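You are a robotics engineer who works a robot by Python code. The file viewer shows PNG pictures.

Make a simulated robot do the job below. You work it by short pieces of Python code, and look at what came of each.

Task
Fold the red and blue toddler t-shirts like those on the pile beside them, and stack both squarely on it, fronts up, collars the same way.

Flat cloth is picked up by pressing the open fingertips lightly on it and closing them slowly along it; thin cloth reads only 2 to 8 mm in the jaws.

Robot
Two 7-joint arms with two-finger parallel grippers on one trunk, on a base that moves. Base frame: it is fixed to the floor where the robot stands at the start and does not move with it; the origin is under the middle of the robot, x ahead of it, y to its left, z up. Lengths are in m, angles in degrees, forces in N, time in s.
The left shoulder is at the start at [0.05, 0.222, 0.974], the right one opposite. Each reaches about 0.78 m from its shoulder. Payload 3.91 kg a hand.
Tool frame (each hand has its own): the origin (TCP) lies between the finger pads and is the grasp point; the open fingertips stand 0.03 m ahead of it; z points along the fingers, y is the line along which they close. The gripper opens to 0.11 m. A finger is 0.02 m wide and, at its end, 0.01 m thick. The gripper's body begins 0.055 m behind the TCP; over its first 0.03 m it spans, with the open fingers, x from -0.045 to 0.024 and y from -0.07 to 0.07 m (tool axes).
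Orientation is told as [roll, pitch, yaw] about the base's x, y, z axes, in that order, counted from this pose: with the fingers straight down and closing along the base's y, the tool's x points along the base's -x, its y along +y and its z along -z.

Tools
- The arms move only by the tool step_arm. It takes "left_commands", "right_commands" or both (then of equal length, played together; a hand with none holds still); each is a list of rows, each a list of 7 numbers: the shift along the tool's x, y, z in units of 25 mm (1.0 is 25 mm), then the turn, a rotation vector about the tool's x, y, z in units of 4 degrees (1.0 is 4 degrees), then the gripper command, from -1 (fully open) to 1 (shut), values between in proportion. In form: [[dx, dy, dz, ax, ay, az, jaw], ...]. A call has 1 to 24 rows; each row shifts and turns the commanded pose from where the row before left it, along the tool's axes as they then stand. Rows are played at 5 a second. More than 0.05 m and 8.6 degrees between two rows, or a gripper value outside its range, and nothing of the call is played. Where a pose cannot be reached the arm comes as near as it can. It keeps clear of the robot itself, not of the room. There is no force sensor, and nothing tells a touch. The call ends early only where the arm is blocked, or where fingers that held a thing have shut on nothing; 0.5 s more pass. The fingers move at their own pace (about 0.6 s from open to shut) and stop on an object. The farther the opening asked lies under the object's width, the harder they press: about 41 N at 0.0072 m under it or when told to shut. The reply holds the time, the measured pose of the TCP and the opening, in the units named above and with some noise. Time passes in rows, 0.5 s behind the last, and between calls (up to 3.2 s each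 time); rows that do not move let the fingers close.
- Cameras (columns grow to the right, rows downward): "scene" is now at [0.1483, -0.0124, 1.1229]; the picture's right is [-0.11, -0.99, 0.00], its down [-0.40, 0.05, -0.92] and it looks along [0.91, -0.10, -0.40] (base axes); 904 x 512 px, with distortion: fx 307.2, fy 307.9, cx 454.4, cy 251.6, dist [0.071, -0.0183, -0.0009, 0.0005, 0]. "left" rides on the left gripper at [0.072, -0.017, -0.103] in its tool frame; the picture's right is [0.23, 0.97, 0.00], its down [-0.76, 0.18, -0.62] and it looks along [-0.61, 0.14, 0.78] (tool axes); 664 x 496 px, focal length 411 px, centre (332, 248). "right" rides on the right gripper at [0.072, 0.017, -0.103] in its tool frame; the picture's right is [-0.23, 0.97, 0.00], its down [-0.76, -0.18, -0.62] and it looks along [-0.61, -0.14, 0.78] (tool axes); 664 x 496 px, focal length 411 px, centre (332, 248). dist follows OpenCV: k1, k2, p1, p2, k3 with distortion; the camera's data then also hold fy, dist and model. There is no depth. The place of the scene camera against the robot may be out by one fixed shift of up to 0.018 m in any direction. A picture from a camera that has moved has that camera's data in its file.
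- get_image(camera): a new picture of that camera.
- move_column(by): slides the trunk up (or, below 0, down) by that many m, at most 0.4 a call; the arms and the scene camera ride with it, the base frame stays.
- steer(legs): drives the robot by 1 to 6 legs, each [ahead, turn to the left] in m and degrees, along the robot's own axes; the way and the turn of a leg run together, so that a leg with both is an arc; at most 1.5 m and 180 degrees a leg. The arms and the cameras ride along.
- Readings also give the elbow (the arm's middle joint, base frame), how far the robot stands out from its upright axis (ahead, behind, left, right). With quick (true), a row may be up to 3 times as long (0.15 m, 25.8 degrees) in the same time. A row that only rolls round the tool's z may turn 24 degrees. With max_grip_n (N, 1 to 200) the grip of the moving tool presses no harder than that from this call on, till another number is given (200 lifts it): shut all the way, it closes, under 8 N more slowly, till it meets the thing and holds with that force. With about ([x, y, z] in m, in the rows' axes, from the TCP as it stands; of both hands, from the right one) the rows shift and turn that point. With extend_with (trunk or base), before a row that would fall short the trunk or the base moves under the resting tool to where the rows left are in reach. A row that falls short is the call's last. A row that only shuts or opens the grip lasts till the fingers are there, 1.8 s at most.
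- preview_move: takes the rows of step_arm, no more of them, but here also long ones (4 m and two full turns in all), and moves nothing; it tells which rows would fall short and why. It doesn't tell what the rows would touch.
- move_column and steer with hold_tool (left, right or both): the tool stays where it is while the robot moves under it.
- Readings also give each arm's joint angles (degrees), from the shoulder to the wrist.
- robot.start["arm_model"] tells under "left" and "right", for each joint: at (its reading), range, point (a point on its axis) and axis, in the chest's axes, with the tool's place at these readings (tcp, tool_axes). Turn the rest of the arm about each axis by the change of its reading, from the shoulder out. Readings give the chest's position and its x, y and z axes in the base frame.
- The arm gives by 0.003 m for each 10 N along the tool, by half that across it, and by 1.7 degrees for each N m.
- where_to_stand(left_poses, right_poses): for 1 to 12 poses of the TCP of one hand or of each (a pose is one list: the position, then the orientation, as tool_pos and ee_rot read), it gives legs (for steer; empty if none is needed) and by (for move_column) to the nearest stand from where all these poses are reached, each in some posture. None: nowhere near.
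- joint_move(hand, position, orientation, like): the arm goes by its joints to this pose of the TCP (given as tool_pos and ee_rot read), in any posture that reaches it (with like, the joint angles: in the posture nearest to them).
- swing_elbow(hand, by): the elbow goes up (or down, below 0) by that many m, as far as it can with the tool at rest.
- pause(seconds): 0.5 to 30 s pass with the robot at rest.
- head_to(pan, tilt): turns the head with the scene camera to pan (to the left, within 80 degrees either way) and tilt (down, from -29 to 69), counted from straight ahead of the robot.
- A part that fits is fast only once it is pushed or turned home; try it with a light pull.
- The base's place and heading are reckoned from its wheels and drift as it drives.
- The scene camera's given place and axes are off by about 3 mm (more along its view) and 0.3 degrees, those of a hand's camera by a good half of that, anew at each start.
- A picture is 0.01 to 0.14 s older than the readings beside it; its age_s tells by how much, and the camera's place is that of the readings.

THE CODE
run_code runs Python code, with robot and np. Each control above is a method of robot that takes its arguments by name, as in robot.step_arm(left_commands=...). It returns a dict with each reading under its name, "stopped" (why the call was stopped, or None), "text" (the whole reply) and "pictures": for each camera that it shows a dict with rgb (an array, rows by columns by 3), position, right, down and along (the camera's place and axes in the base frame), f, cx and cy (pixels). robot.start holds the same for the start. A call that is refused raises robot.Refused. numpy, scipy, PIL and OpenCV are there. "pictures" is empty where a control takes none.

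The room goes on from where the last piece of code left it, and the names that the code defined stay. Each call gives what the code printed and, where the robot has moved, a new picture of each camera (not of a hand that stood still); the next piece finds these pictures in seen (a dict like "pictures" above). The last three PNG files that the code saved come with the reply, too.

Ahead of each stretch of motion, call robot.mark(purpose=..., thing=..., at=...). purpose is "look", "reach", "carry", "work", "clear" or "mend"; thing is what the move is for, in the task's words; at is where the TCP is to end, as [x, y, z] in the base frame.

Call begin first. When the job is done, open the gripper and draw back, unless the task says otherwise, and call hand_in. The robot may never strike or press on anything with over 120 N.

Request:
begin()

```text
The code runs in /workdir/runs/start0.
time_s: 0.0
left_tool_pos: [0.4481, 0.1255, 0.9924]
left_ee_rot: [0.1, 0.1, 0.0]
left_opening: 0.11
left_joint angles: [127.3, 28.3, -104.5, 84.7, 122.0, -97.5, 54.3]
left_elbow: [0.269, 0.346, 1.135]
right_tool_pos: [0.3339, -0.2253, 0.9724]
right_ee_rot: [0.2, 0.0, 0.0]
right_opening: 0.11
right_joint angles: [142.6, 55.6, -112.9, 116.9, -55.1, 96.9, -122.4]
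right_elbow: [0.168, -0.457, 1.116]
trunk travel left (down, up): [-0.216, 0.266]
robot x, y, heading: [-0.0029, -0.0032, 0.1]
stands out: [0.5, 0.29, 0.42, 0.52]
chest position: [-0.0, -0.0, 0.9745]
chest axes: [[1.0, 0.0, 0.0], [0.0, 1.0, 0.0], [0.0, 0.0, 1.0]]
head pan, tilt: [-6.6, 23.5]
at 0 s; pictures: scene, right, left
```

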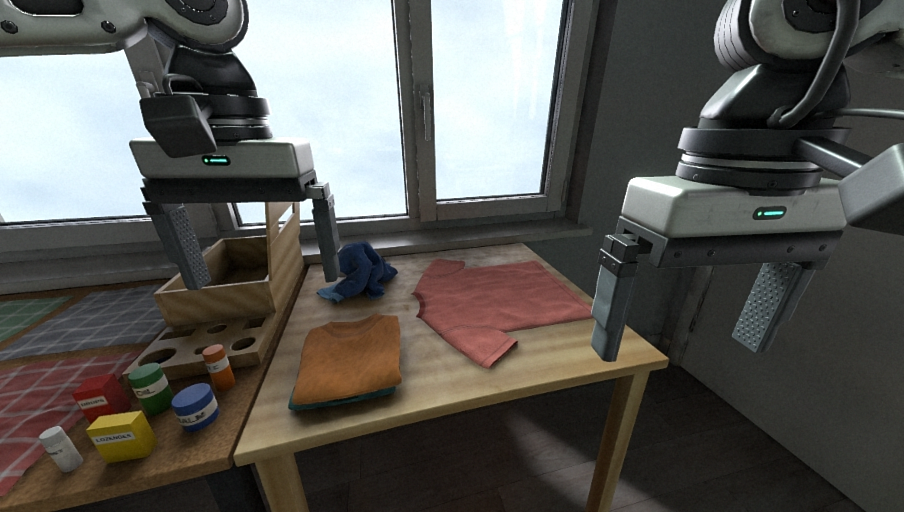

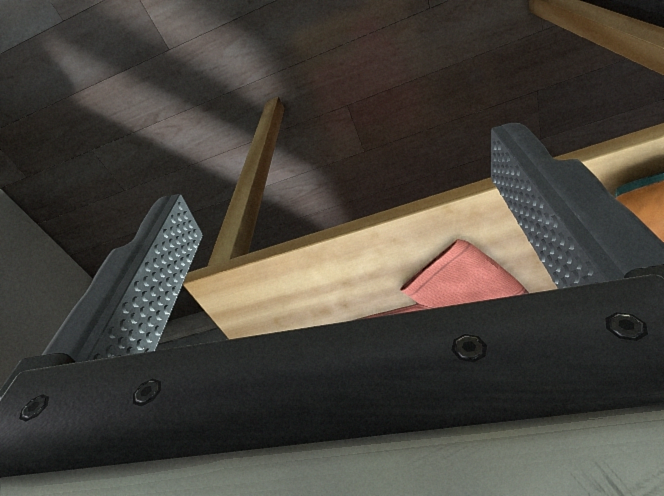

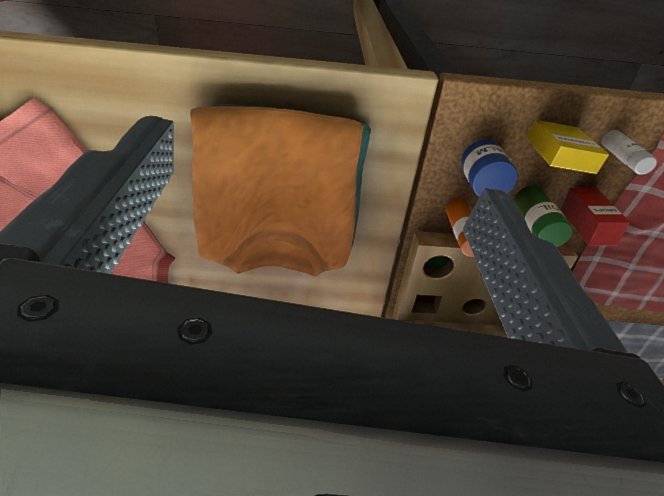

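```python
import numpy as np, cv2, json
from PIL import Image
S=robot.start
print(S.keys())
for k,v in S.items():
    if k not in('pictures',): print(k, v)
for c,p in S['pictures'].items():
    print(c,{k:(v if k!='rgb' else v.shape) for k,v in p.items()})
im=Image.fromarray(S['pictures']['scene']['rgb'])
im.crop((220,200,700,480)).resize((1440,840),Image.LANCZOS).save('a.png')
```

```text
dict_keys(['stopped', 'text', 'time_s', 'left_tool_pos', 'left_ee_rot', 'left_opening', 'left_joint angles', 'left_elbow', 'right_tool_pos', 'right_ee_rot', 'right_opening', 'right_joint angles', 'right_elbow', 'trunk travel left (down, up)', 'robot x, y, heading', 'stands out', 'chest position', 'chest axes', 'head pan, tilt', 'pictures', 'arm_model'])
stopped None
text time_s: 0.0
left_tool_pos: [0.4481, 0.1255, 0.9924]
left_ee_rot: [0.1, 0.1, 0.0]
left_opening: 0.11
left_joint angles: [127.3, 28.3, -104.5, 84.7, 122.0, -97.5, 54.3]
left_elbow: [0.269, 0.346, 1.135]
right_tool_pos: [0.3339, -0.2253, 0.9724]
right_ee_rot: [0.2, 0.0, 0.0]
right_opening: 0.11
right_joint angles: [142.6, 55.6, -112.9, 116.9, -55.1, 96.9, -122.4]
right_elbow: [0.168, -0.457, 1.116]
trunk travel left (down, up): [-0.216, 0.266]
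robot x, y, heading: [-0.0029, -0.0032, 0.1]
stands out: [0.5, 0.29, 0.42, 0.52]
chest position: [-0.0, -0.0, 0.9745]
chest axes: [[1.0, 0.0, 0.0], [0.0, 1.0, 0.0], [0.0, 0.0, 1.0]]
head pan, tilt: [-6.6, 23.5]
time_s 0.0
left_tool_pos [0.4481, 0.1255, 0.9924]
left_ee_rot [0.1, 0.1, 0.0]
left_opening 0.11
left_joint angles [127.3, 28.3, -104.5, 84.7, 122.0, -97.5, 54.3]
left_elbow [0.269, 0.346, 1.135]
right_tool_pos [0.3339, -0.2253, 0.9724]
right_ee_rot [0.2, 0.0, 0.0]
right_opening 0.11
right_joint angles [142.6, 55.6, -112.9, 116.9, -55.1, 96.9, -122.4]
right_elbow [0.168, -0.457, 1.116]
trunk travel left (down, up) [-0.216, 0.266]
robot x, y, heading [-0.0029, -0.0032, 0.1]
stands out [0.5, 0.29, 0.42, 0.52]
chest position [-0.0, -0.0, 0.9745]
chest axes [[1.0, 0.0, 0.0], [0.0, 1.0, 0.0], [0.0, 0.0, 1.0]]
head pan, tilt [-6.6, 23.5]
arm_model {'left': {'at': [127.35, 28.26, -104.53, 84.67, 122.02, -97.5, 54.29], 'range': [[-66.0, 170.0], [-23.0, 147.0], [-147.0, 147.0], [2.0, 144.0], [-164.0, 164.0], [-115.0, 115.0], [-172.0, 172.0]], 'point': [[0.05, 0.1578, 0.0], [0.05, 0.2222, 0.0], [0.1125, 0.2645, 0.0477], [0.2687, 0.3461, 0.1606], [0.3351, 0.2829, 0.1829], [0.4486, 0.1253, 0.2079], [0.4484, 0.1254, 0.1529]], 'axis': [[0.0, -1.0, 0.0], [-0.6066, 0.0, 0.795], [-0.7002, -0.4735, -0.5343], [0.4928, 0.2209, -0.8416], [-0.5794, 0.8049, -0.128], [-0.8117, -0.5841, 0.0014], [0.0026, -0.0013, 1.0]], 'slides': [False, False, False, False, False, False, False], 'tcp': [0.4481, 0.1255, 0.0179], 'tool_axes': [[-1.0, -0.0004, 0.0026], [-0.0004, 1.0, 0.0013], [-0.0026, 0.0013, -1.0]]}, 'right': {'at': [142.61, 55.55, -112.94, 116.93, -55.09, 96.92, -122.43], 'range': [[-66.0, 170.0], [-23.0, 147.0], [-147.0, 147.0], [2.0, 144.0], [-164.0, 164.0], [-115.0, 115.0], [-172.0, 172.0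]], 'point': [[0.05, -0.1578, 0.0], [0.05, -0.2222, 0.0], [0.0807, -0.2959, 0.0401], [0.1676, -0.4572, 0.1411], [0.2297, -0.39, 0.1638], [0.3339, -0.2259, 0.188], [0.3339, -0.2257, 0.133]], 'axis': [[0.0, -1.0, 0.0], [0.7946, 0.0, -0.6072], [0.3435, -0.8246, 0.4495], [-0.5365, 0.2205, 0.8146], [0.5317, 0.8379, 0.1234], [-0.8444, 0.5356, 0.0014], [0.0004, 0.0032, -1.0]], 'slides': [False, False, False, False, False, False, False], 'tcp': [0.3339, -0.2253, -0.002], 'tool_axes': [[-1.0, -0.0008, -0.0004], [-0.0008, 1.0, 0.0032], [0.0004, 0.0032, -1.0]]}}
scene {'position': array([ 0.1483, -0.0124,  1.1229]), 'right': array([-0.1142, -0.9935,  0.    ]), 'down': array([-0.3962,  0.0455, -0.917 ]), 'along': array([ 0.911 , -0.1047, -0.3988]), 'f': 307.2, 'cx': 454.4, 'cy': 251.6, 'fy': 307.9, 'dist': array([ 0.071 , -0.0183, -0.0009,  0.0005,  0.    ]), 'model': 'radial', 'age_s': 0.048, 'rgb': (512, 904, 3)}
right {'position': array([ 0.2607, -0.2095,  1.0756]), 'right': array([0.2269, 0.9739, 0.0045]), 'down': array([ 0.7613, -0.1802,  0.6229]), 'along': array([ 0.6075, -0.1378, -0.7823]), 'f': 411.4, 'cx': 332.0, 'cy': 248.0, 'age_s': 0.027, 'rgb': (496, 664, 3)}
left {'position': array([0.3756, 0.1078, 1.0962]), 'right': array([-0.2272,  0.9739,  0.003 ]), 'down': array([0.7632, 0.1761, 0.6217]), 'along': array([ 0.6049,  0.1436, -0.7832]), 'f': 411.4, 'cx': 332.0, 'cy': 248.0, 'age_s': 0.014, 'rgb': (496, 664, 3)}
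at 0 s; pictures: a.png
```

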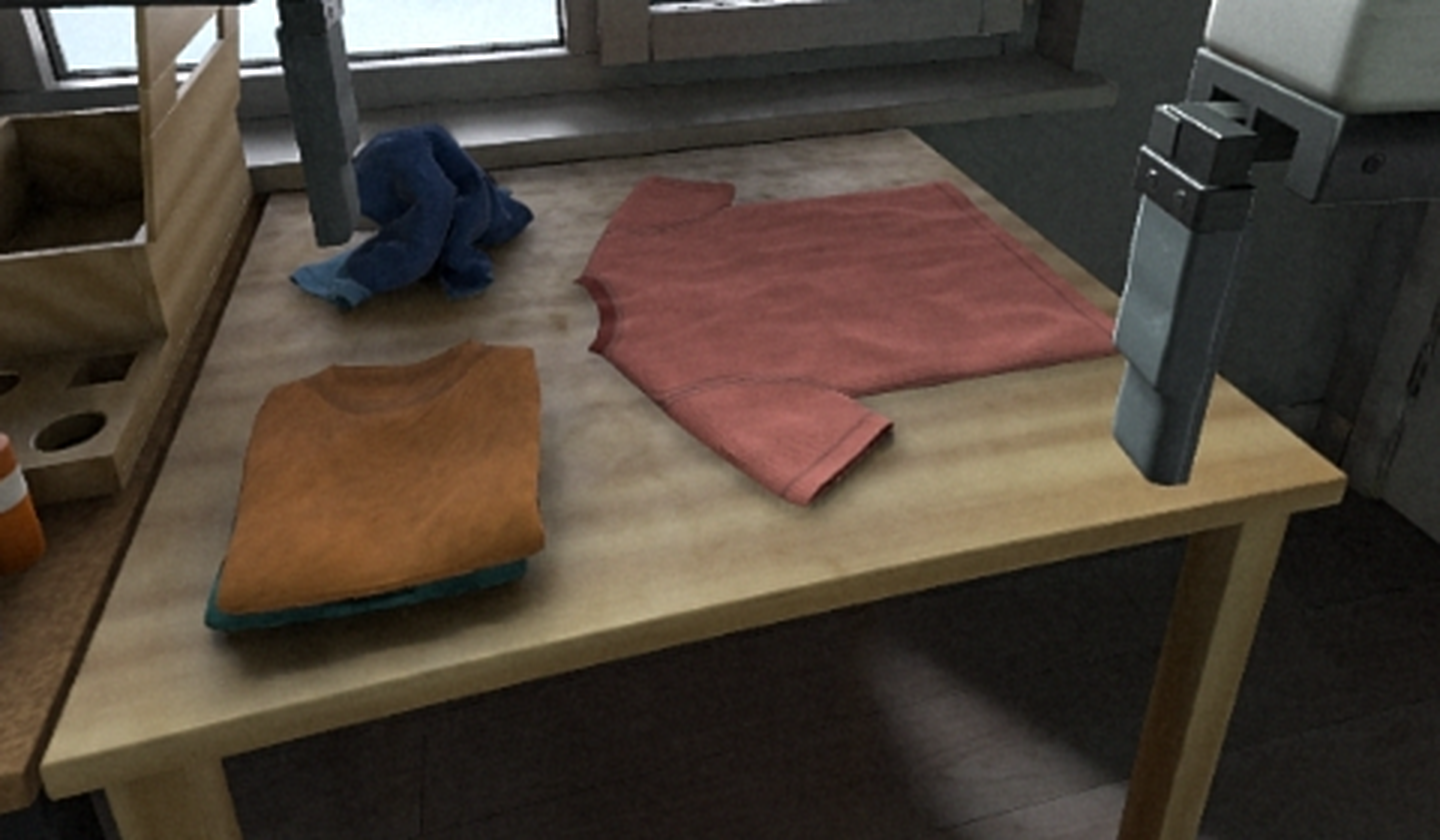

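```python
def ray(p,u,v):
    if 'dist' in p and p.get('dist') is not None:
        K=np.array([[p['f'],0,p['cx']],[0,p.get('fy',p['f']),p['cy']],[0,0,1]])
        x,y=cv2.undistortPoints(np.array([[[u,v]]],float),K,np.array(p['dist'],float))[0,0]
    else:
        x,y=(u-p['cx'])/p['f'],(v-p['cy'])/p['f']
    d=np.array(p['along'])+x*np.array(p['right'])+y*np.array(p['down'])
    return np.array(p['position']),d/np.linalg.norm(d)
def tri(*obs):
    A=np.zeros((3,3));b=np.zeros(3);R=[]
    for p,u,v in obs:
        o,d=ray(p,u,v);M=np.eye(3)-np.outer(d,d);A+=M;b+=M@o;R.append((o,M))
    X=np.linalg.solve(A,b)
    return X.round(4),[round(float(np.linalg.norm(M@(X-o))),4) for o,M in R]
def onz(p,u,v,z):
    o,d=ray(p,u,v);return (o+d*(z-o[2])/d[2]).round(4)
def proj(p,X):
    X=np.atleast_2d(X).astype(float)-np.array(p['position'])
    c=np.stack([X@np.array(p['right']),X@np.array(p['down']),X@np.array(p['along'])],-1)
    x=c[:,0]/c[:,2];y=c[:,1]/c[:,2]
    if p.get('dist') is not None:
        k1,k2,p1,p2,k3=p['dist'];r2=x*x+y*y;s=1+k1*r2+k2*r2*r2+k3*r2**3
        x,y=x*s+2*p1*x*y+p2*(r2+2*x*x),y*s+p1*(r2+2*y*y)+2*p2*x*y
        bad=(r2>3.5)
    else: bad=np.zeros(len(x),bool)
    uv=np.stack([x*p['f']+p['cx'],y*p.get('fy',p['f'])+p['cy']],-1)
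    uv[(c[:,2]<=0)|bad]=-1e4
    return uv
P0=S['pictures']
def crop(p,box,s,name,grid=None):
    im=Image.fromarray(p['rgb']).crop(box).resize((int((box[2]-box[0])*s),int((box[3]-box[1])*s)),Image.LANCZOS)
    im.save(name)
print(tri((P0['scene'],234,455),(P0['left'],438,72)))
print(tri((P0['scene'],668,358),(P0['right'],184,285)))
print('sleeve',tri((P0['scene'],489,367.5),(P0['right'],461,239),(P0['left'],35,98)))
print('sleeve',tri((P0['scene'],517.5,341),(P0['right'],401,290)))
print('pile',tri((P0['scene'],401,381),(P0['left'],191,109)))
print('pile',tri((P0['scene'],293,402),(P0['left'],362,122)))
print('pile',tri((P0['scene'],398,316),(P0['left'],200,255)))
crop(P0['left'],(150,50,450,320),4,'a.png')
crop(P0['scene'],(270,290,430,430),8,'b.png')
crop(P0['scene'],(300,225,610,380),5,'c.png')
```

```text
(array([0.45  , 0.2264, 0.7268]), [0.0068, 0.0068])
(array([ 0.5765, -0.4761,  0.6907]), [0.0013, 0.0013])
sleeve (array([ 0.5641, -0.1276,  0.7111]), [0.0051, 0.0032, 0.0026])
sleeve (array([ 0.6537, -0.2052,  0.6877]), [0.0016, 0.0016])
pile (array([0.5209, 0.0248, 0.7483]), [0.005, 0.005])
pile (array([0.4967, 0.1696, 0.7545]), [0.0064, 0.0064])
pile (array([0.6707, 0.0386, 0.7627]), [0.0029, 0.0029])
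at 0 s; pictures: a.png, b.png, c.png
```

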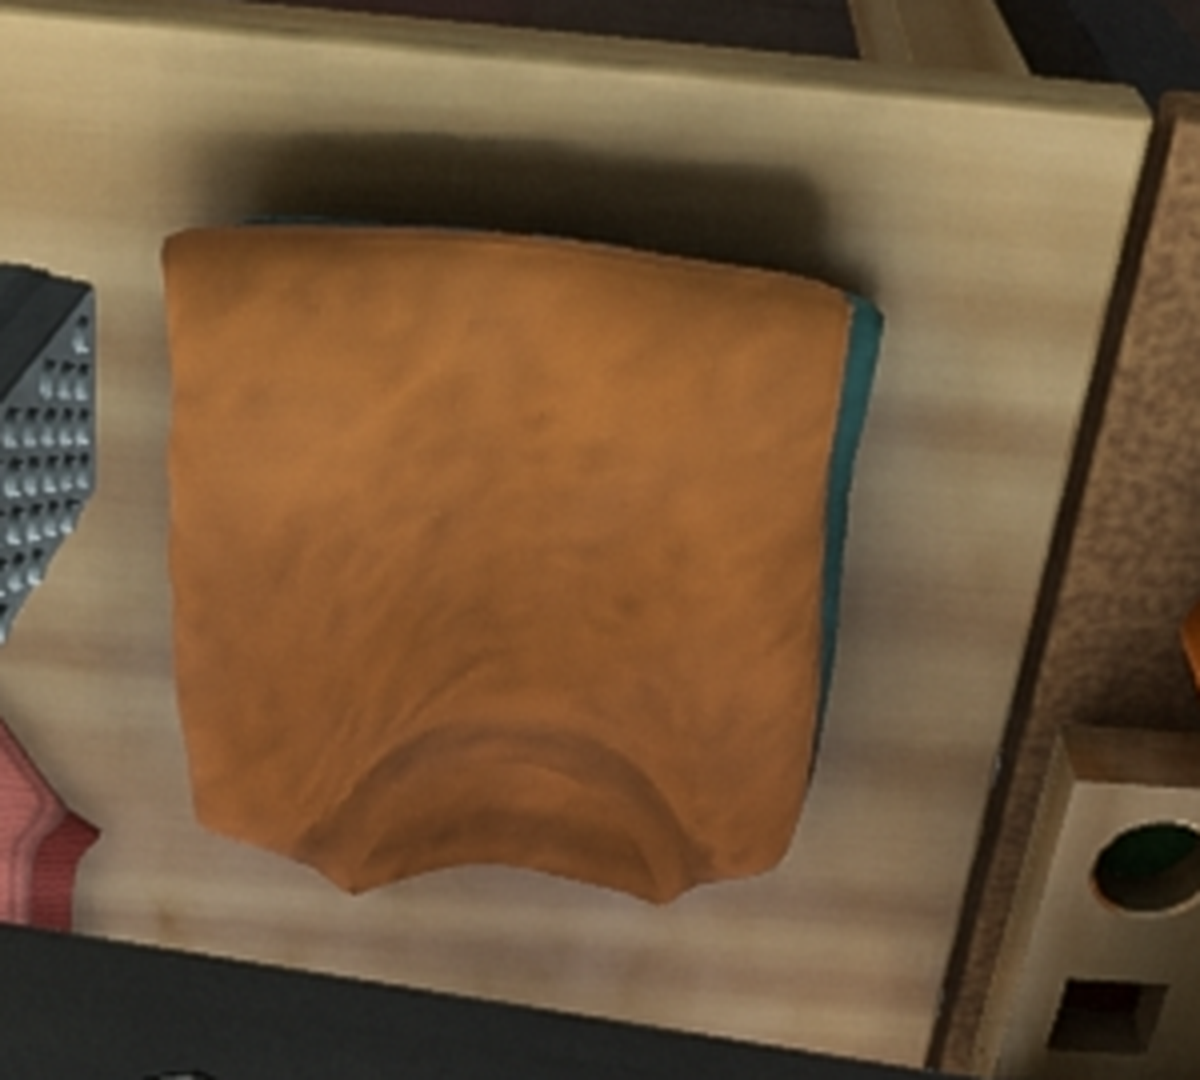

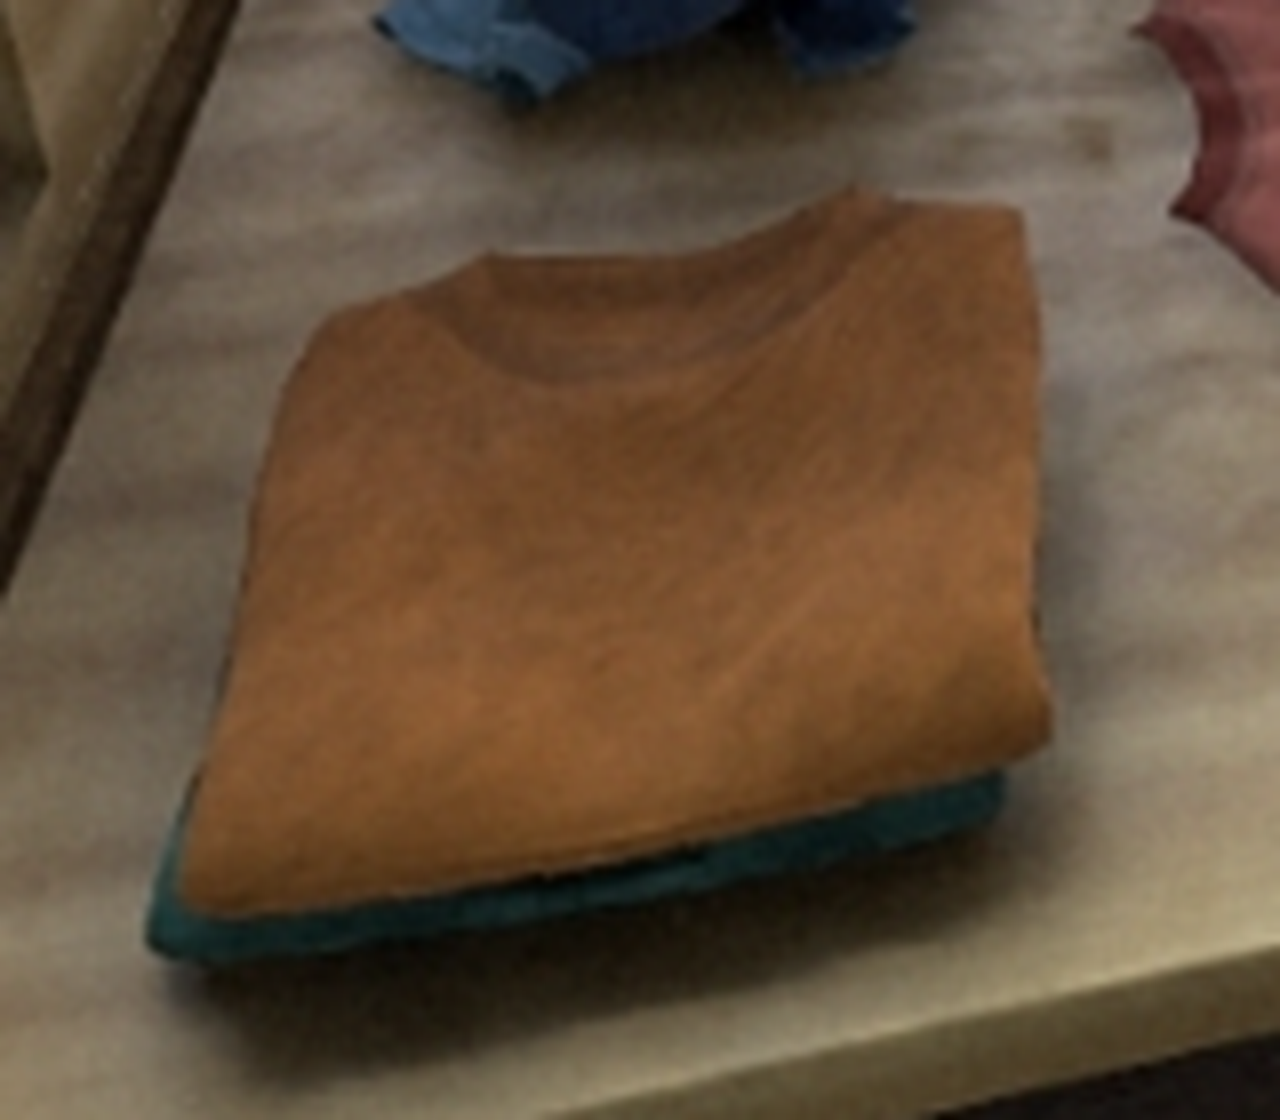

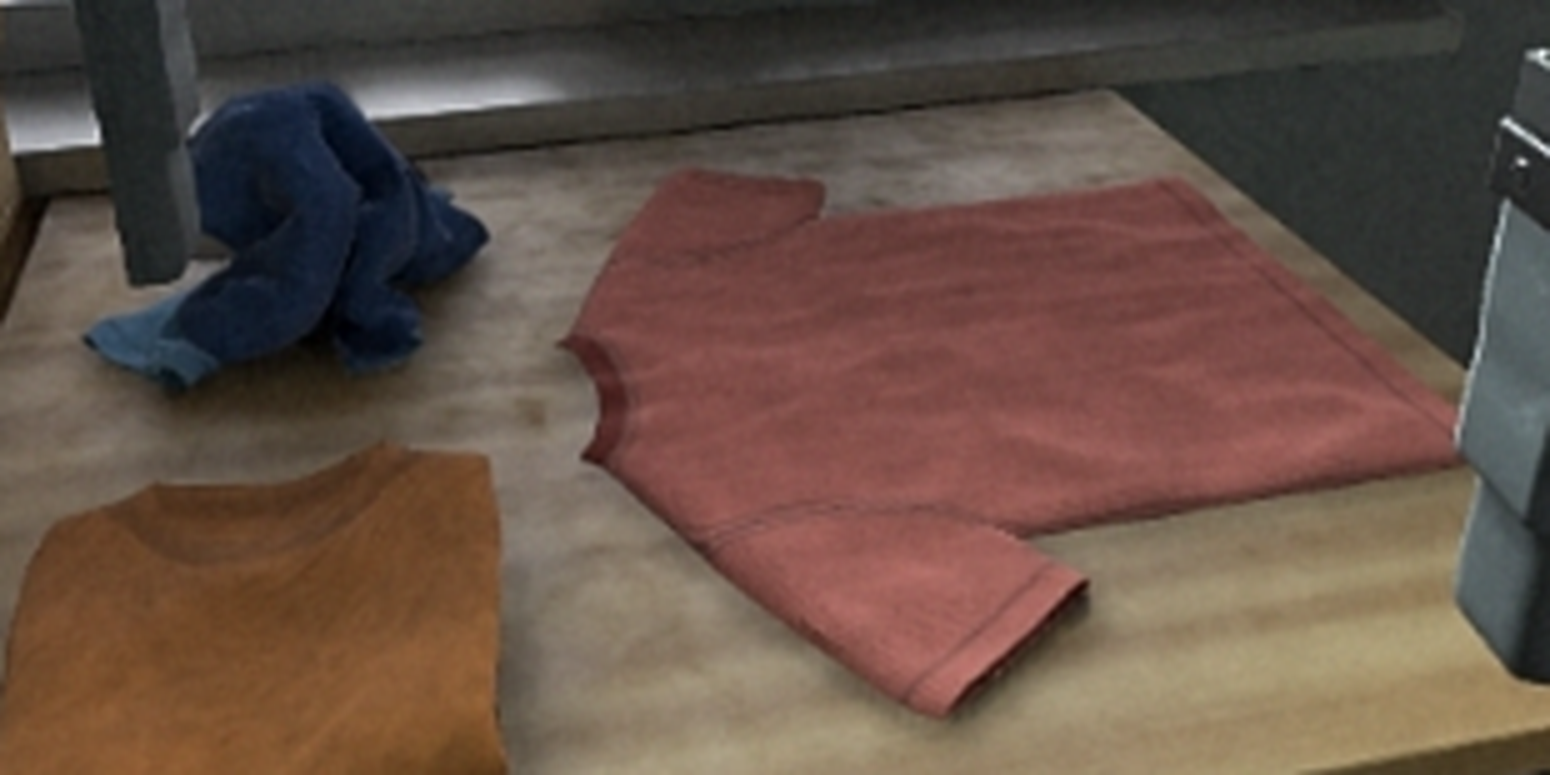

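```python
from PIL import ImageDraw
from scipy.spatial.transform import Rotation as Rot
R0=np.diag([-1.,1,-1])
def Rof(rpy): return Rot.from_euler('xyz',rpy,degrees=True).as_matrix()@R0
def zoom(p,box,s,name,pts=(),step=10,gain=1.0):
    a=np.clip(p['rgb'].astype(float)*gain,0,255).astype(np.uint8)
    im=Image.fromarray(a).crop(box).resize((int((box[2]-box[0])*s),int((box[3]-box[1])*s)),Image.BICUBIC)
    d=ImageDraw.Draw(im)
    if step:
        for u in range(int(np.ceil(box[0]/step))*step,box[2],step):
            x=(u+.5-box[0])*s; d.line([(x,0),(x,8)],fill=(255,255,0)); d.text((x+2,8),str(u),fill=(255,255,0))
        for v in range(int(np.ceil(box[1]/step))*step,box[3],step):
            y=(v+.5-box[1])*s; d.line([(0,y),(8,y)],fill=(255,255,0)); d.text((10,y-4),str(v),fill=(255,255,0))
    for u,v in pts:
        x=(u+.5-box[0])*s;y=(v+.5-box[1])*s
        d.ellipse([x-3,y-3,x+3,y+3],outline=(0,255,0))
    if name: im.save(name)
    return im
def tips(pos,rpy,op):
    R=Rof(rpy);o=[]
    for sy in(-1,1):
        for yy in (op/2,op/2+.01):
            for xx in(-.01,.01):
                o.append(np.array(pos)+R@np.array([xx,sy*yy,.03]))
    return np.array(o)
T=np.vstack([tips(S['left_tool_pos'],S['left_ee_rot'],.11),tips(S['right_tool_pos'],S['right_ee_rot'],.11)])
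uv=proj(P0['scene'],T)
for a,b in zip(T,uv):print(a.round(4),b.round(1))
zoom(P0['scene'],(160,240,360,310),8,'a.png',uv,gain=1.5)
zoom(P0['scene'],(570,300,800,380),7,'b.png',uv,gain=1.5)
```

```text
[0.458  0.0706 0.9623] [346.3 277.6]
[0.438  0.0706 0.9623] [342.3 286.8]
[0.458  0.0606 0.9623] [355.9 277.1]
[0.438  0.0606 0.9623] [352.4 286.2]
[0.458  0.1806 0.9625] [234.1 283.7]
[0.438  0.1806 0.9625] [222.8 293.9]
[0.458  0.1906 0.9625] [223.2 284.3]
[0.438  0.1906 0.9625] [211.1 294.6]
[ 0.3439 -0.2802  0.9422] [736.3 339.4]
[ 0.3239 -0.2802  0.9422] [760.5 356. ]
[ 0.3439 -0.2902  0.9422] [747.3 338.8]
[ 0.3239 -0.2902  0.9422] [772.3 355.2]
[ 0.3439 -0.1702  0.9426] [612.8 346.7]
[ 0.3239 -0.1702  0.9426] [628.1 364.3]
[ 0.3439 -0.1602  0.9426] [601.4 347.4]
[ 0.3239 -0.1602  0.9426] [615.8 365.1]
at 0 s; pictures: a.png, b.png
```

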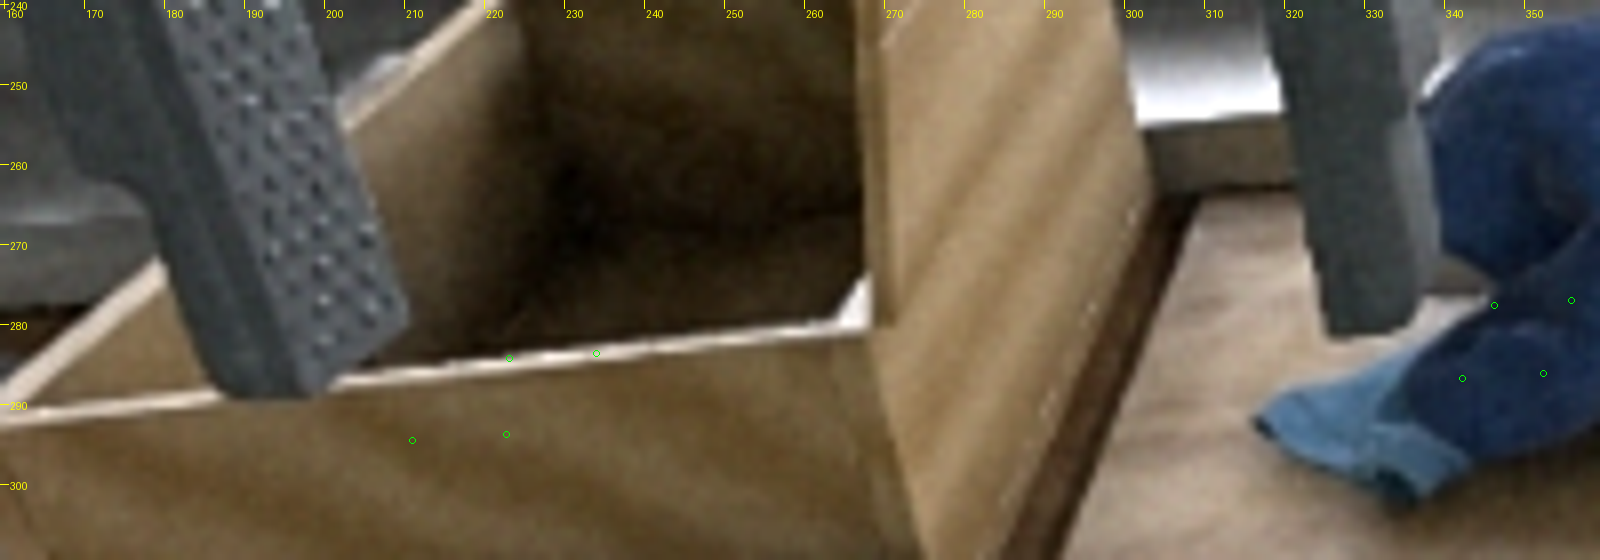

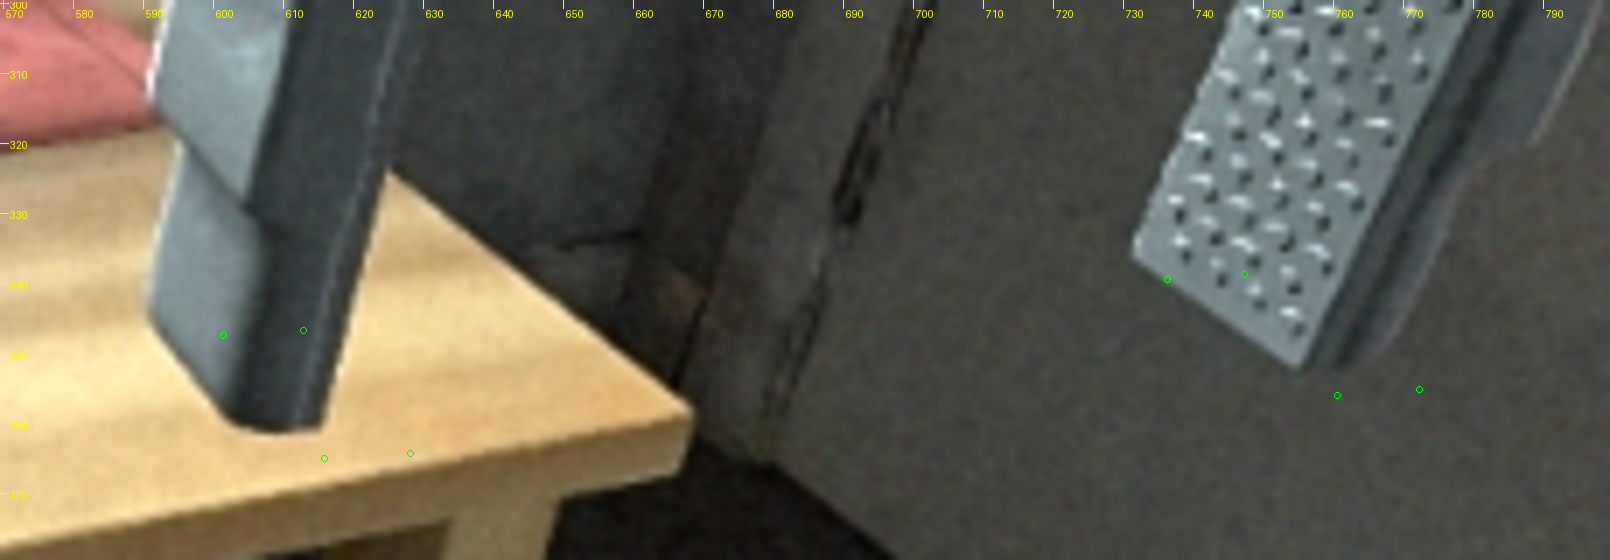

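```python
from scipy.optimize import least_squares
fp=[(T[4],(210.3,279.7)),(T[5],(198.5,289)),(T[1],(324.8,281.5)),(T[8],(731,336)),(T[9],(755,352.2)),(T[13],(615.2,360.2))]
def adj(p,x):
    q=dict(p);q['position']=np.array(p['position'])+x[:3]
    B=np.stack([p['right'],p['down'],p['along']],1)@Rot.from_rotvec(x[3:6]).as_matrix()
    q['right'],q['down'],q['along']=B.T
    return q
def res(x):
    q=adj(P0['scene'],x)
    r=[(proj(q,X)[0]-np.array(u)) for X,u in fp]
    return np.concatenate(r+[x[3:6]/np.radians(.3)*.7,x[:3]/.015*.5])
sol=least_squares(res,np.zeros(6));XS=sol.x
print(XS[:3].round(4),np.degrees(XS[3:]).round(2),res(XS).round(1))
sc=adj(P0['scene'],XS)
print(tri((sc,234,455),(P0['left'],438,72)))
print(tri((sc,668,358),(P0['right'],184,285)))
print('sleeve',tri((sc,489,367.5),(P0['right'],461,239),(P0['left'],35,98)))
print('sleeve',tri((P0['right'],461,239),(P0['left'],35,98)))
print('sleeve',tri((sc,517.5,341),(P0['right'],401,290)))
print('pile',tri((sc,401,381),(P0['left'],191,109)))
print('pile',tri((sc,293,402),(P0['left'],362,122)))
print('pile',tri((sc,397.5,316),(P0['left'],199,255)))
print('collar',tri((sc,376.5,313),(P0['left'],238,273)))
print('collar',tri((sc,330.6,321.2),(P0['left'],315,275.5)))
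print('redcollar',tri((sc,416.3,316.2),(P0['left'],175,258)))
zoom(P0['left'],(390,40,490,110),10,'a.png');zoom(P0['scene'],(210,430,290,490),12,'b.png');zoom(P0['right'],(160,250,260,320),10,'c.png')
```

```text
[ 0.0054 -0.0163 -0.0102] [ 0.06 -0.17  0.05] [ 1.1 -0.8 -0.3  0.1 -1.2  0.5 -0.8 -0.6  0.1  0.1  1.   0.6  0.1 -0.4
  0.1  0.2 -0.5 -0.3]
(array([0.4572, 0.2237, 0.7107]), [0.0016, 0.0016])
(array([ 0.5675, -0.4707,  0.6988]), [0.0008, 0.0008])
sleeve (array([ 0.5633, -0.1321,  0.7103]), [0.0028, 0.0019, 0.0018])
sleeve (array([ 0.5636, -0.1305,  0.7106]), [0.001, 0.001])
sleeve (array([ 0.6287, -0.2062,  0.7084]), [0.0014, 0.0014])
pile (array([0.5333, 0.0151, 0.7273]), [0.0001, 0.0001])
pile (array([0.508 , 0.1666, 0.7344]), [0.001, 0.001])
pile (array([0.697 , 0.0296, 0.7366]), [0.0, 0.0])
collar (array([0.7171, 0.0746, 0.7339]), [0.0001, 0.0001])
collar (array([0.703 , 0.1641, 0.7316]), [0.0004, 0.0004])
redcollar (array([ 0.7391, -0.007 ,  0.703 ]), [0.0005, 0.0005])
at 0 s; pictures: a.png, b.png, c.png
```

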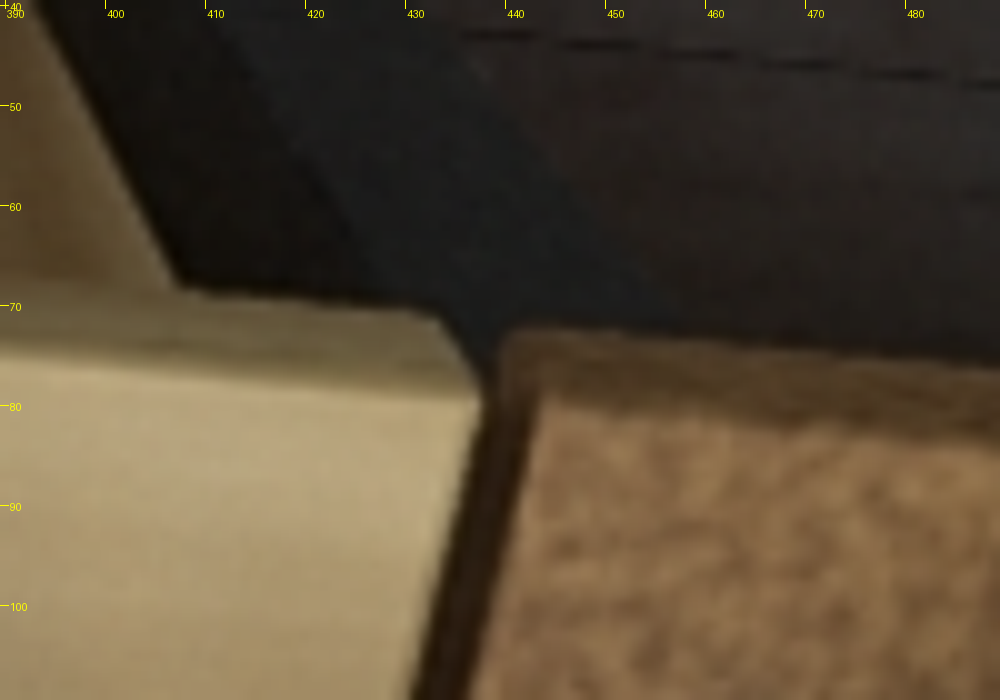

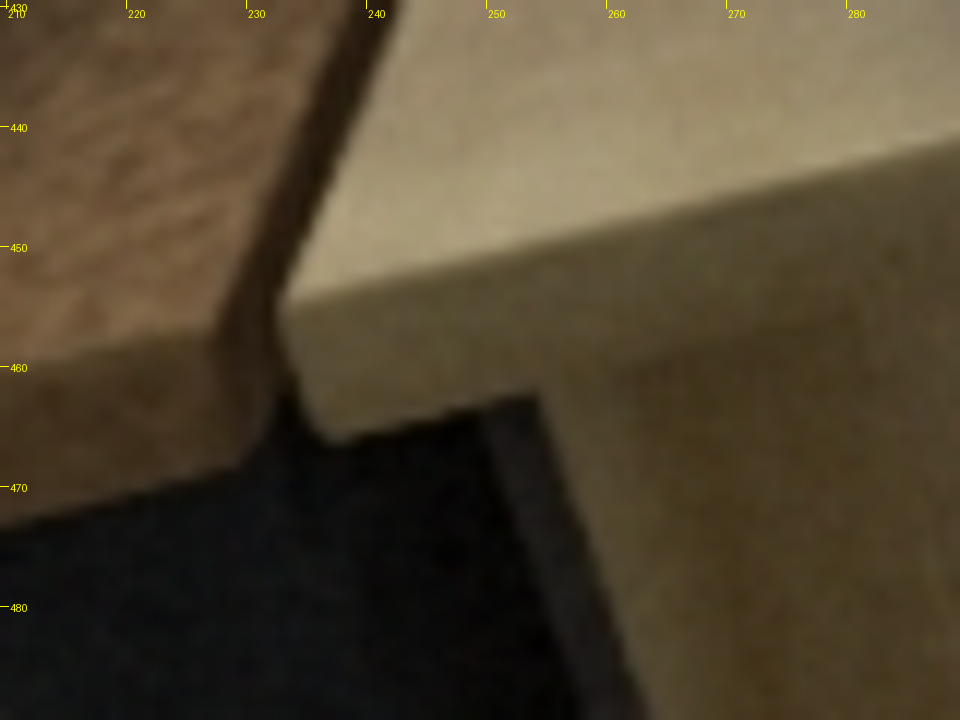

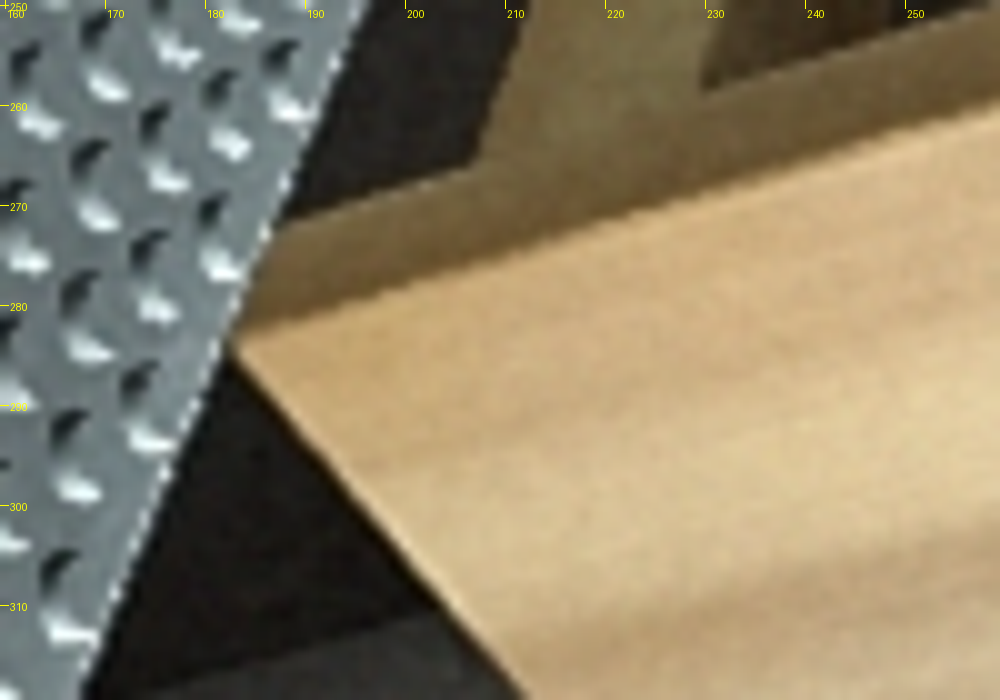

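```python
print(tri((sc,233,455),(P0['left'],437.7,79.5)))
print(tri((sc,236,466.5),(P0['left'],433,70.5)))
print(tri((sc,668.3,358),(P0['right'],182.5,284)))
def top(p,z,name=None,xr=(.40,1.2),yr=(-.55,.35),s=1400,pts=(),gain=1.3,grid=.05):
    H=int((xr[1]-xr[0])*s);W=int((yr[1]-yr[0])*s)
    xs=xr[1]-(np.arange(H)+.5)/s;ys=yr[1]-(np.arange(W)+.5)/s
    X,Y=np.meshgrid(xs,ys,indexing='ij')
    uv=proj(p,np.stack([X.ravel(),Y.ravel(),np.full(X.size,z)],1)).reshape(H,W,2).astype(np.float32)
    a=cv2.remap(p['rgb'],uv[...,0],uv[...,1],cv2.INTER_CUBIC)
    im=Image.fromarray(np.clip(a.astype(float)*gain,0,255).astype(np.uint8));d=ImageDraw.Draw(im,'RGBA')
    for x in np.arange(np.ceil(xr[0]/grid)*grid,xr[1],grid):
        r=(xr[1]-x)*s;d.line([(0,r),(W,r)],fill=(255,255,255,50));d.text((2,r-11),'%.2f'%x,fill=(255,255,0))
    for y in np.arange(np.ceil(yr[0]/grid)*grid,yr[1],grid):
        c=(yr[1]-y)*s;d.line([(c,0),(c,H)],fill=(255,255,255,50));d.text((c+2,2),'%.2f'%y,fill=(255,255,0))
    for q in pts:
        r=(xr[1]-q[0])*s;c=(yr[1]-q[1])*s;d.ellipse([c-4,r-4,c+4,r+4],outline=(0,255,0))
    if name: im.save(name)
    return im
top(sc,.703,'a.png',xr=(.4,1.25));
top(P0['left'],.733,'b.png',xr=(.45,.78),yr=(-.05,.25),s=3000);
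```

```text
(array([0.4649, 0.2299, 0.7013]), [0.0005, 0.0005])
(array([0.4619, 0.2284, 0.6835]), [0.0001, 0.0001])
(array([ 0.5674, -0.4724,  0.6977]), [0.0002, 0.0002])
at 0 s; pictures: a.png, b.png
```

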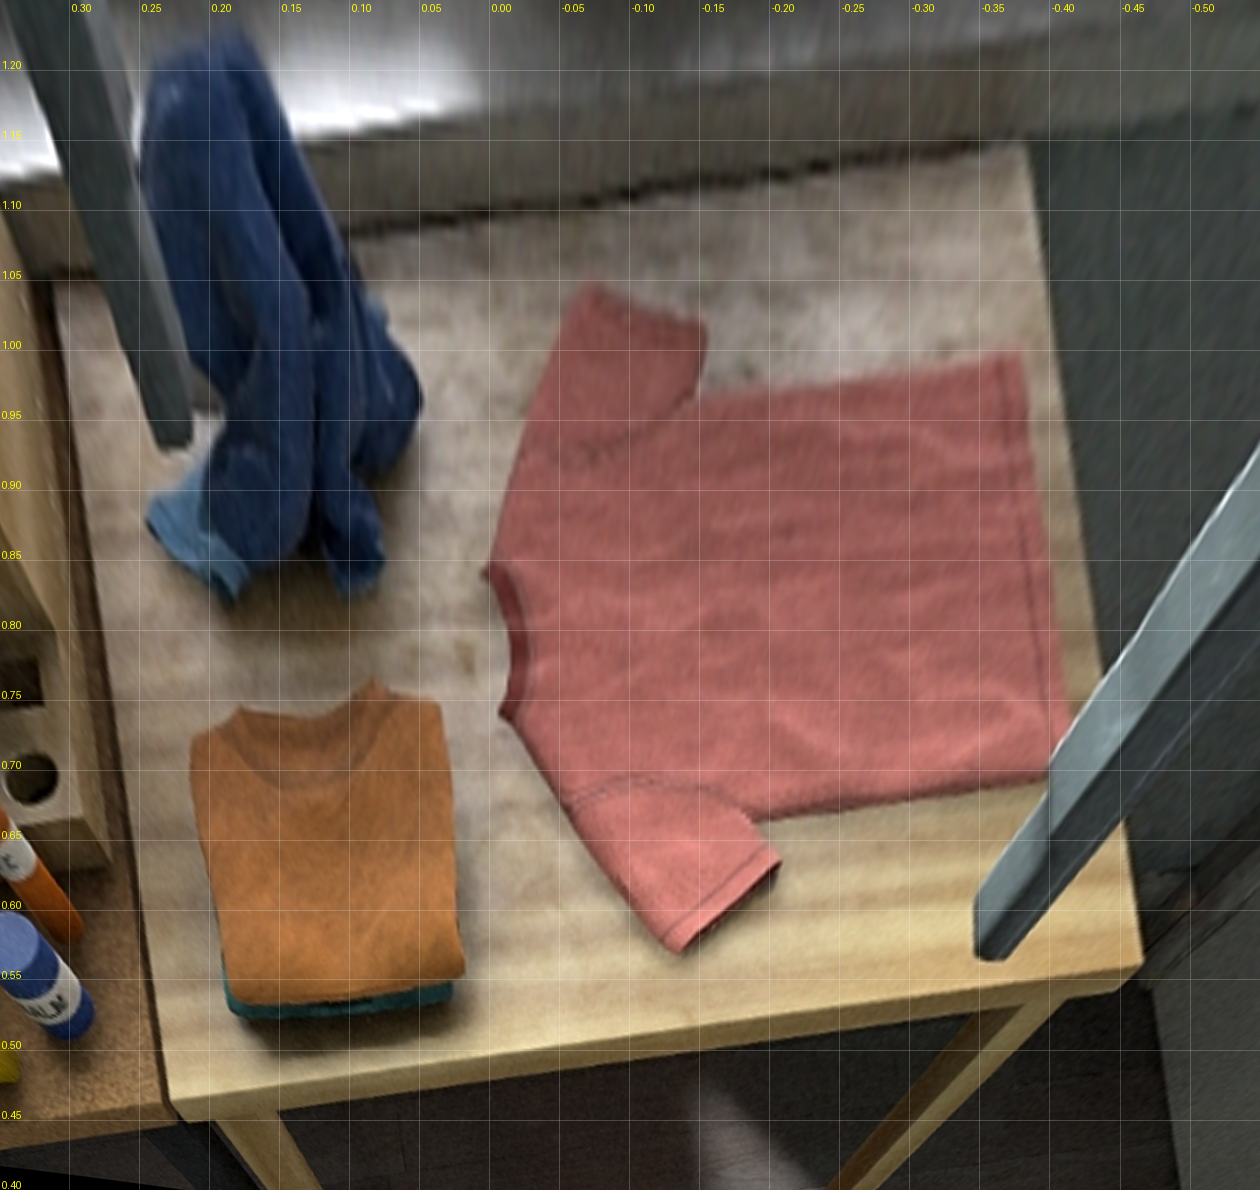

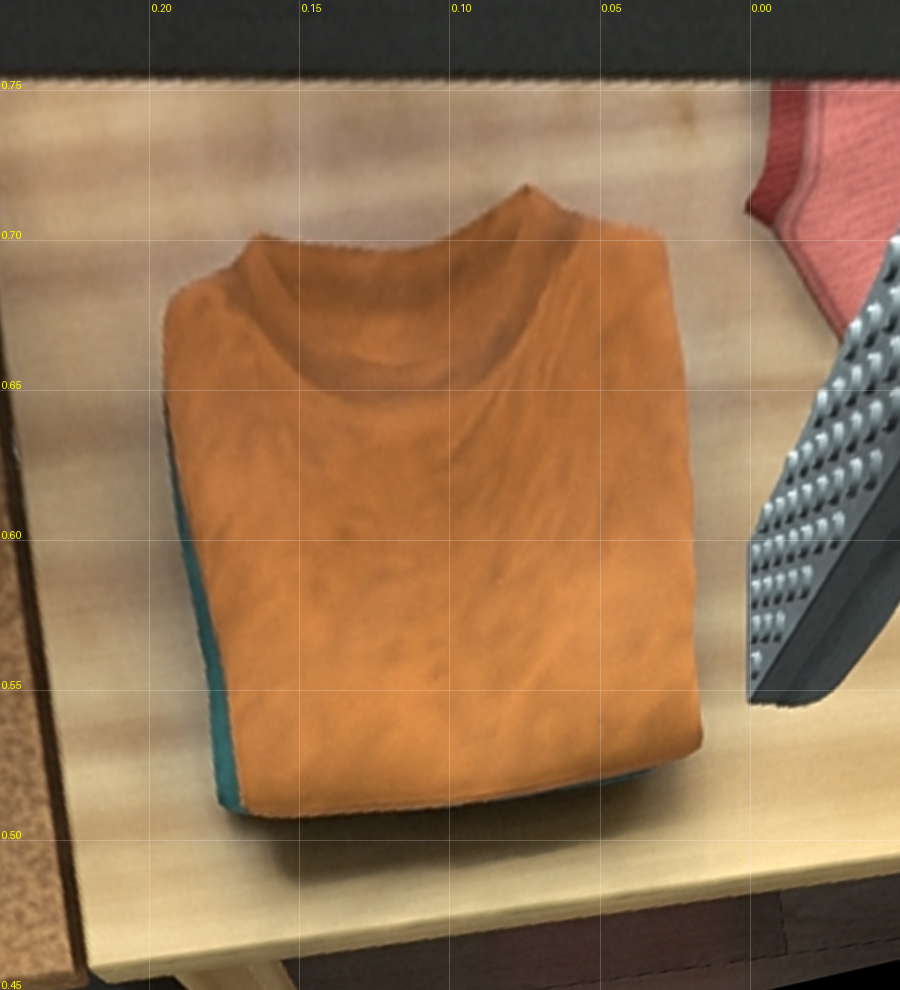

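```python
robot.mark(purpose="look",thing="table and the floor in front of it",at=[0.334,-0.225,0.972])
r=robot.head_to(pan=0,tilt=56)
print(r['text'])
```

```text
time_s: 1.4
left_tool_pos: [0.4481, 0.1255, 0.9924]
left_ee_rot: [0.1, 0.2, 0.0]
left_opening: 0.11
left_joint angles: [127.3, 28.3, -104.5, 84.7, 122.0, -97.5, 54.3]
left_elbow: [0.269, 0.346, 1.135]
right_tool_pos: [0.3339, -0.2253, 0.9724]
right_ee_rot: [0.2, 0.0, 0.0]
right_opening: 0.11
right_joint angles: [142.6, 55.6, -112.9, 116.9, -55.1, 96.9, -122.4]
right_elbow: [0.168, -0.457, 1.116]
trunk travel left (down, up): [-0.216, 0.266]
robot x, y, heading: [-0.0029, -0.0032, 0.1]
stands out: [0.5, 0.29, 0.42, 0.52]
chest position: [-0.0, -0.0, 0.9745]
chest axes: [[1.0, 0.0, 0.0], [0.0, 1.0, 0.0], [0.0, 0.0, 1.0]]
head pan, tilt: [0.0, 56.1]
at 1 s; pictures: scene
```

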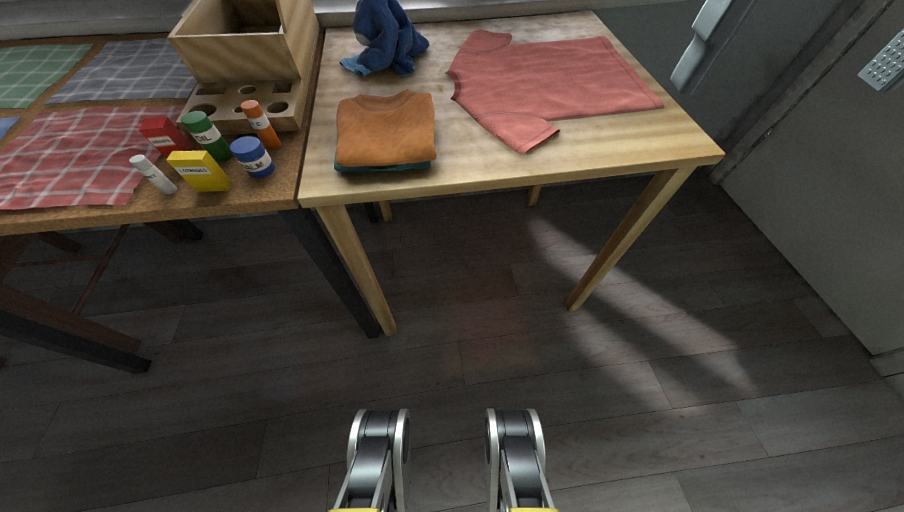

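```python
p1=seen['scene'];print({k:v for k,v in p1.items() if k!='rgb'})
sc1=adj(p1,XS)
for n,u,v,z in [('FL',298.5,199,.70),('FR',725.5,154,.70),('BR',594,10.5,.7),('BL',325,28,.7),('legL',391,335,0),('legR',572,311,0),('door',713,183,0),('door2',872,358,0),('knee',380,409,.5),('knee',515,409,.5),('knee',380,409,.3)]:
    print(n,onz(sc1,u,v,z))
print(tri((sc,668.3,358),(sc1,725.5,154)))
top(sc1,.703,'a.png',xr=(.4,1.25));
zoom(p1,(320,0,480,100),9,'b.png',gain=1.6)
```

```text
{'position': array([ 0.121 , -0.    ,  1.0673]), 'right': array([-4.e-04, -1.e+00,  0.e+00]), 'down': array([-8.298e-01,  3.000e-04, -5.581e-01]), 'along': array([ 5.581e-01, -2.000e-04, -8.298e-01]), 'f': 307.2, 'cx': 454.4, 'cy': 251.6, 'fy': 307.9, 'dist': array([ 0.071 , -0.0183, -0.0009,  0.0005,  0.    ]), 'model': 'radial', 'age_s': 0.034}
FL [0.4658 0.2276 0.7   ]
FR [ 0.5628 -0.4691  0.7   ]
BR [ 1.1496 -0.3914  0.7   ]
BL [1.0546 0.3163 0.7   ]
legL [0.489  0.2085 0.    ]
legR [ 0.5788 -0.4394  0.    ]
door [ 1.2188 -1.2109  0.    ]
door2 [ 0.4289 -1.3374  0.    ]
knee [0.198  0.1049 0.5   ]
knee [ 0.1979 -0.1116  0.5   ]
knee [0.2238 0.1484 0.3   ]
(array([ 0.574 , -0.4799,  0.6911]), [0.0005, 0.0005])
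at 1 s; pictures: a.png, b.png
```

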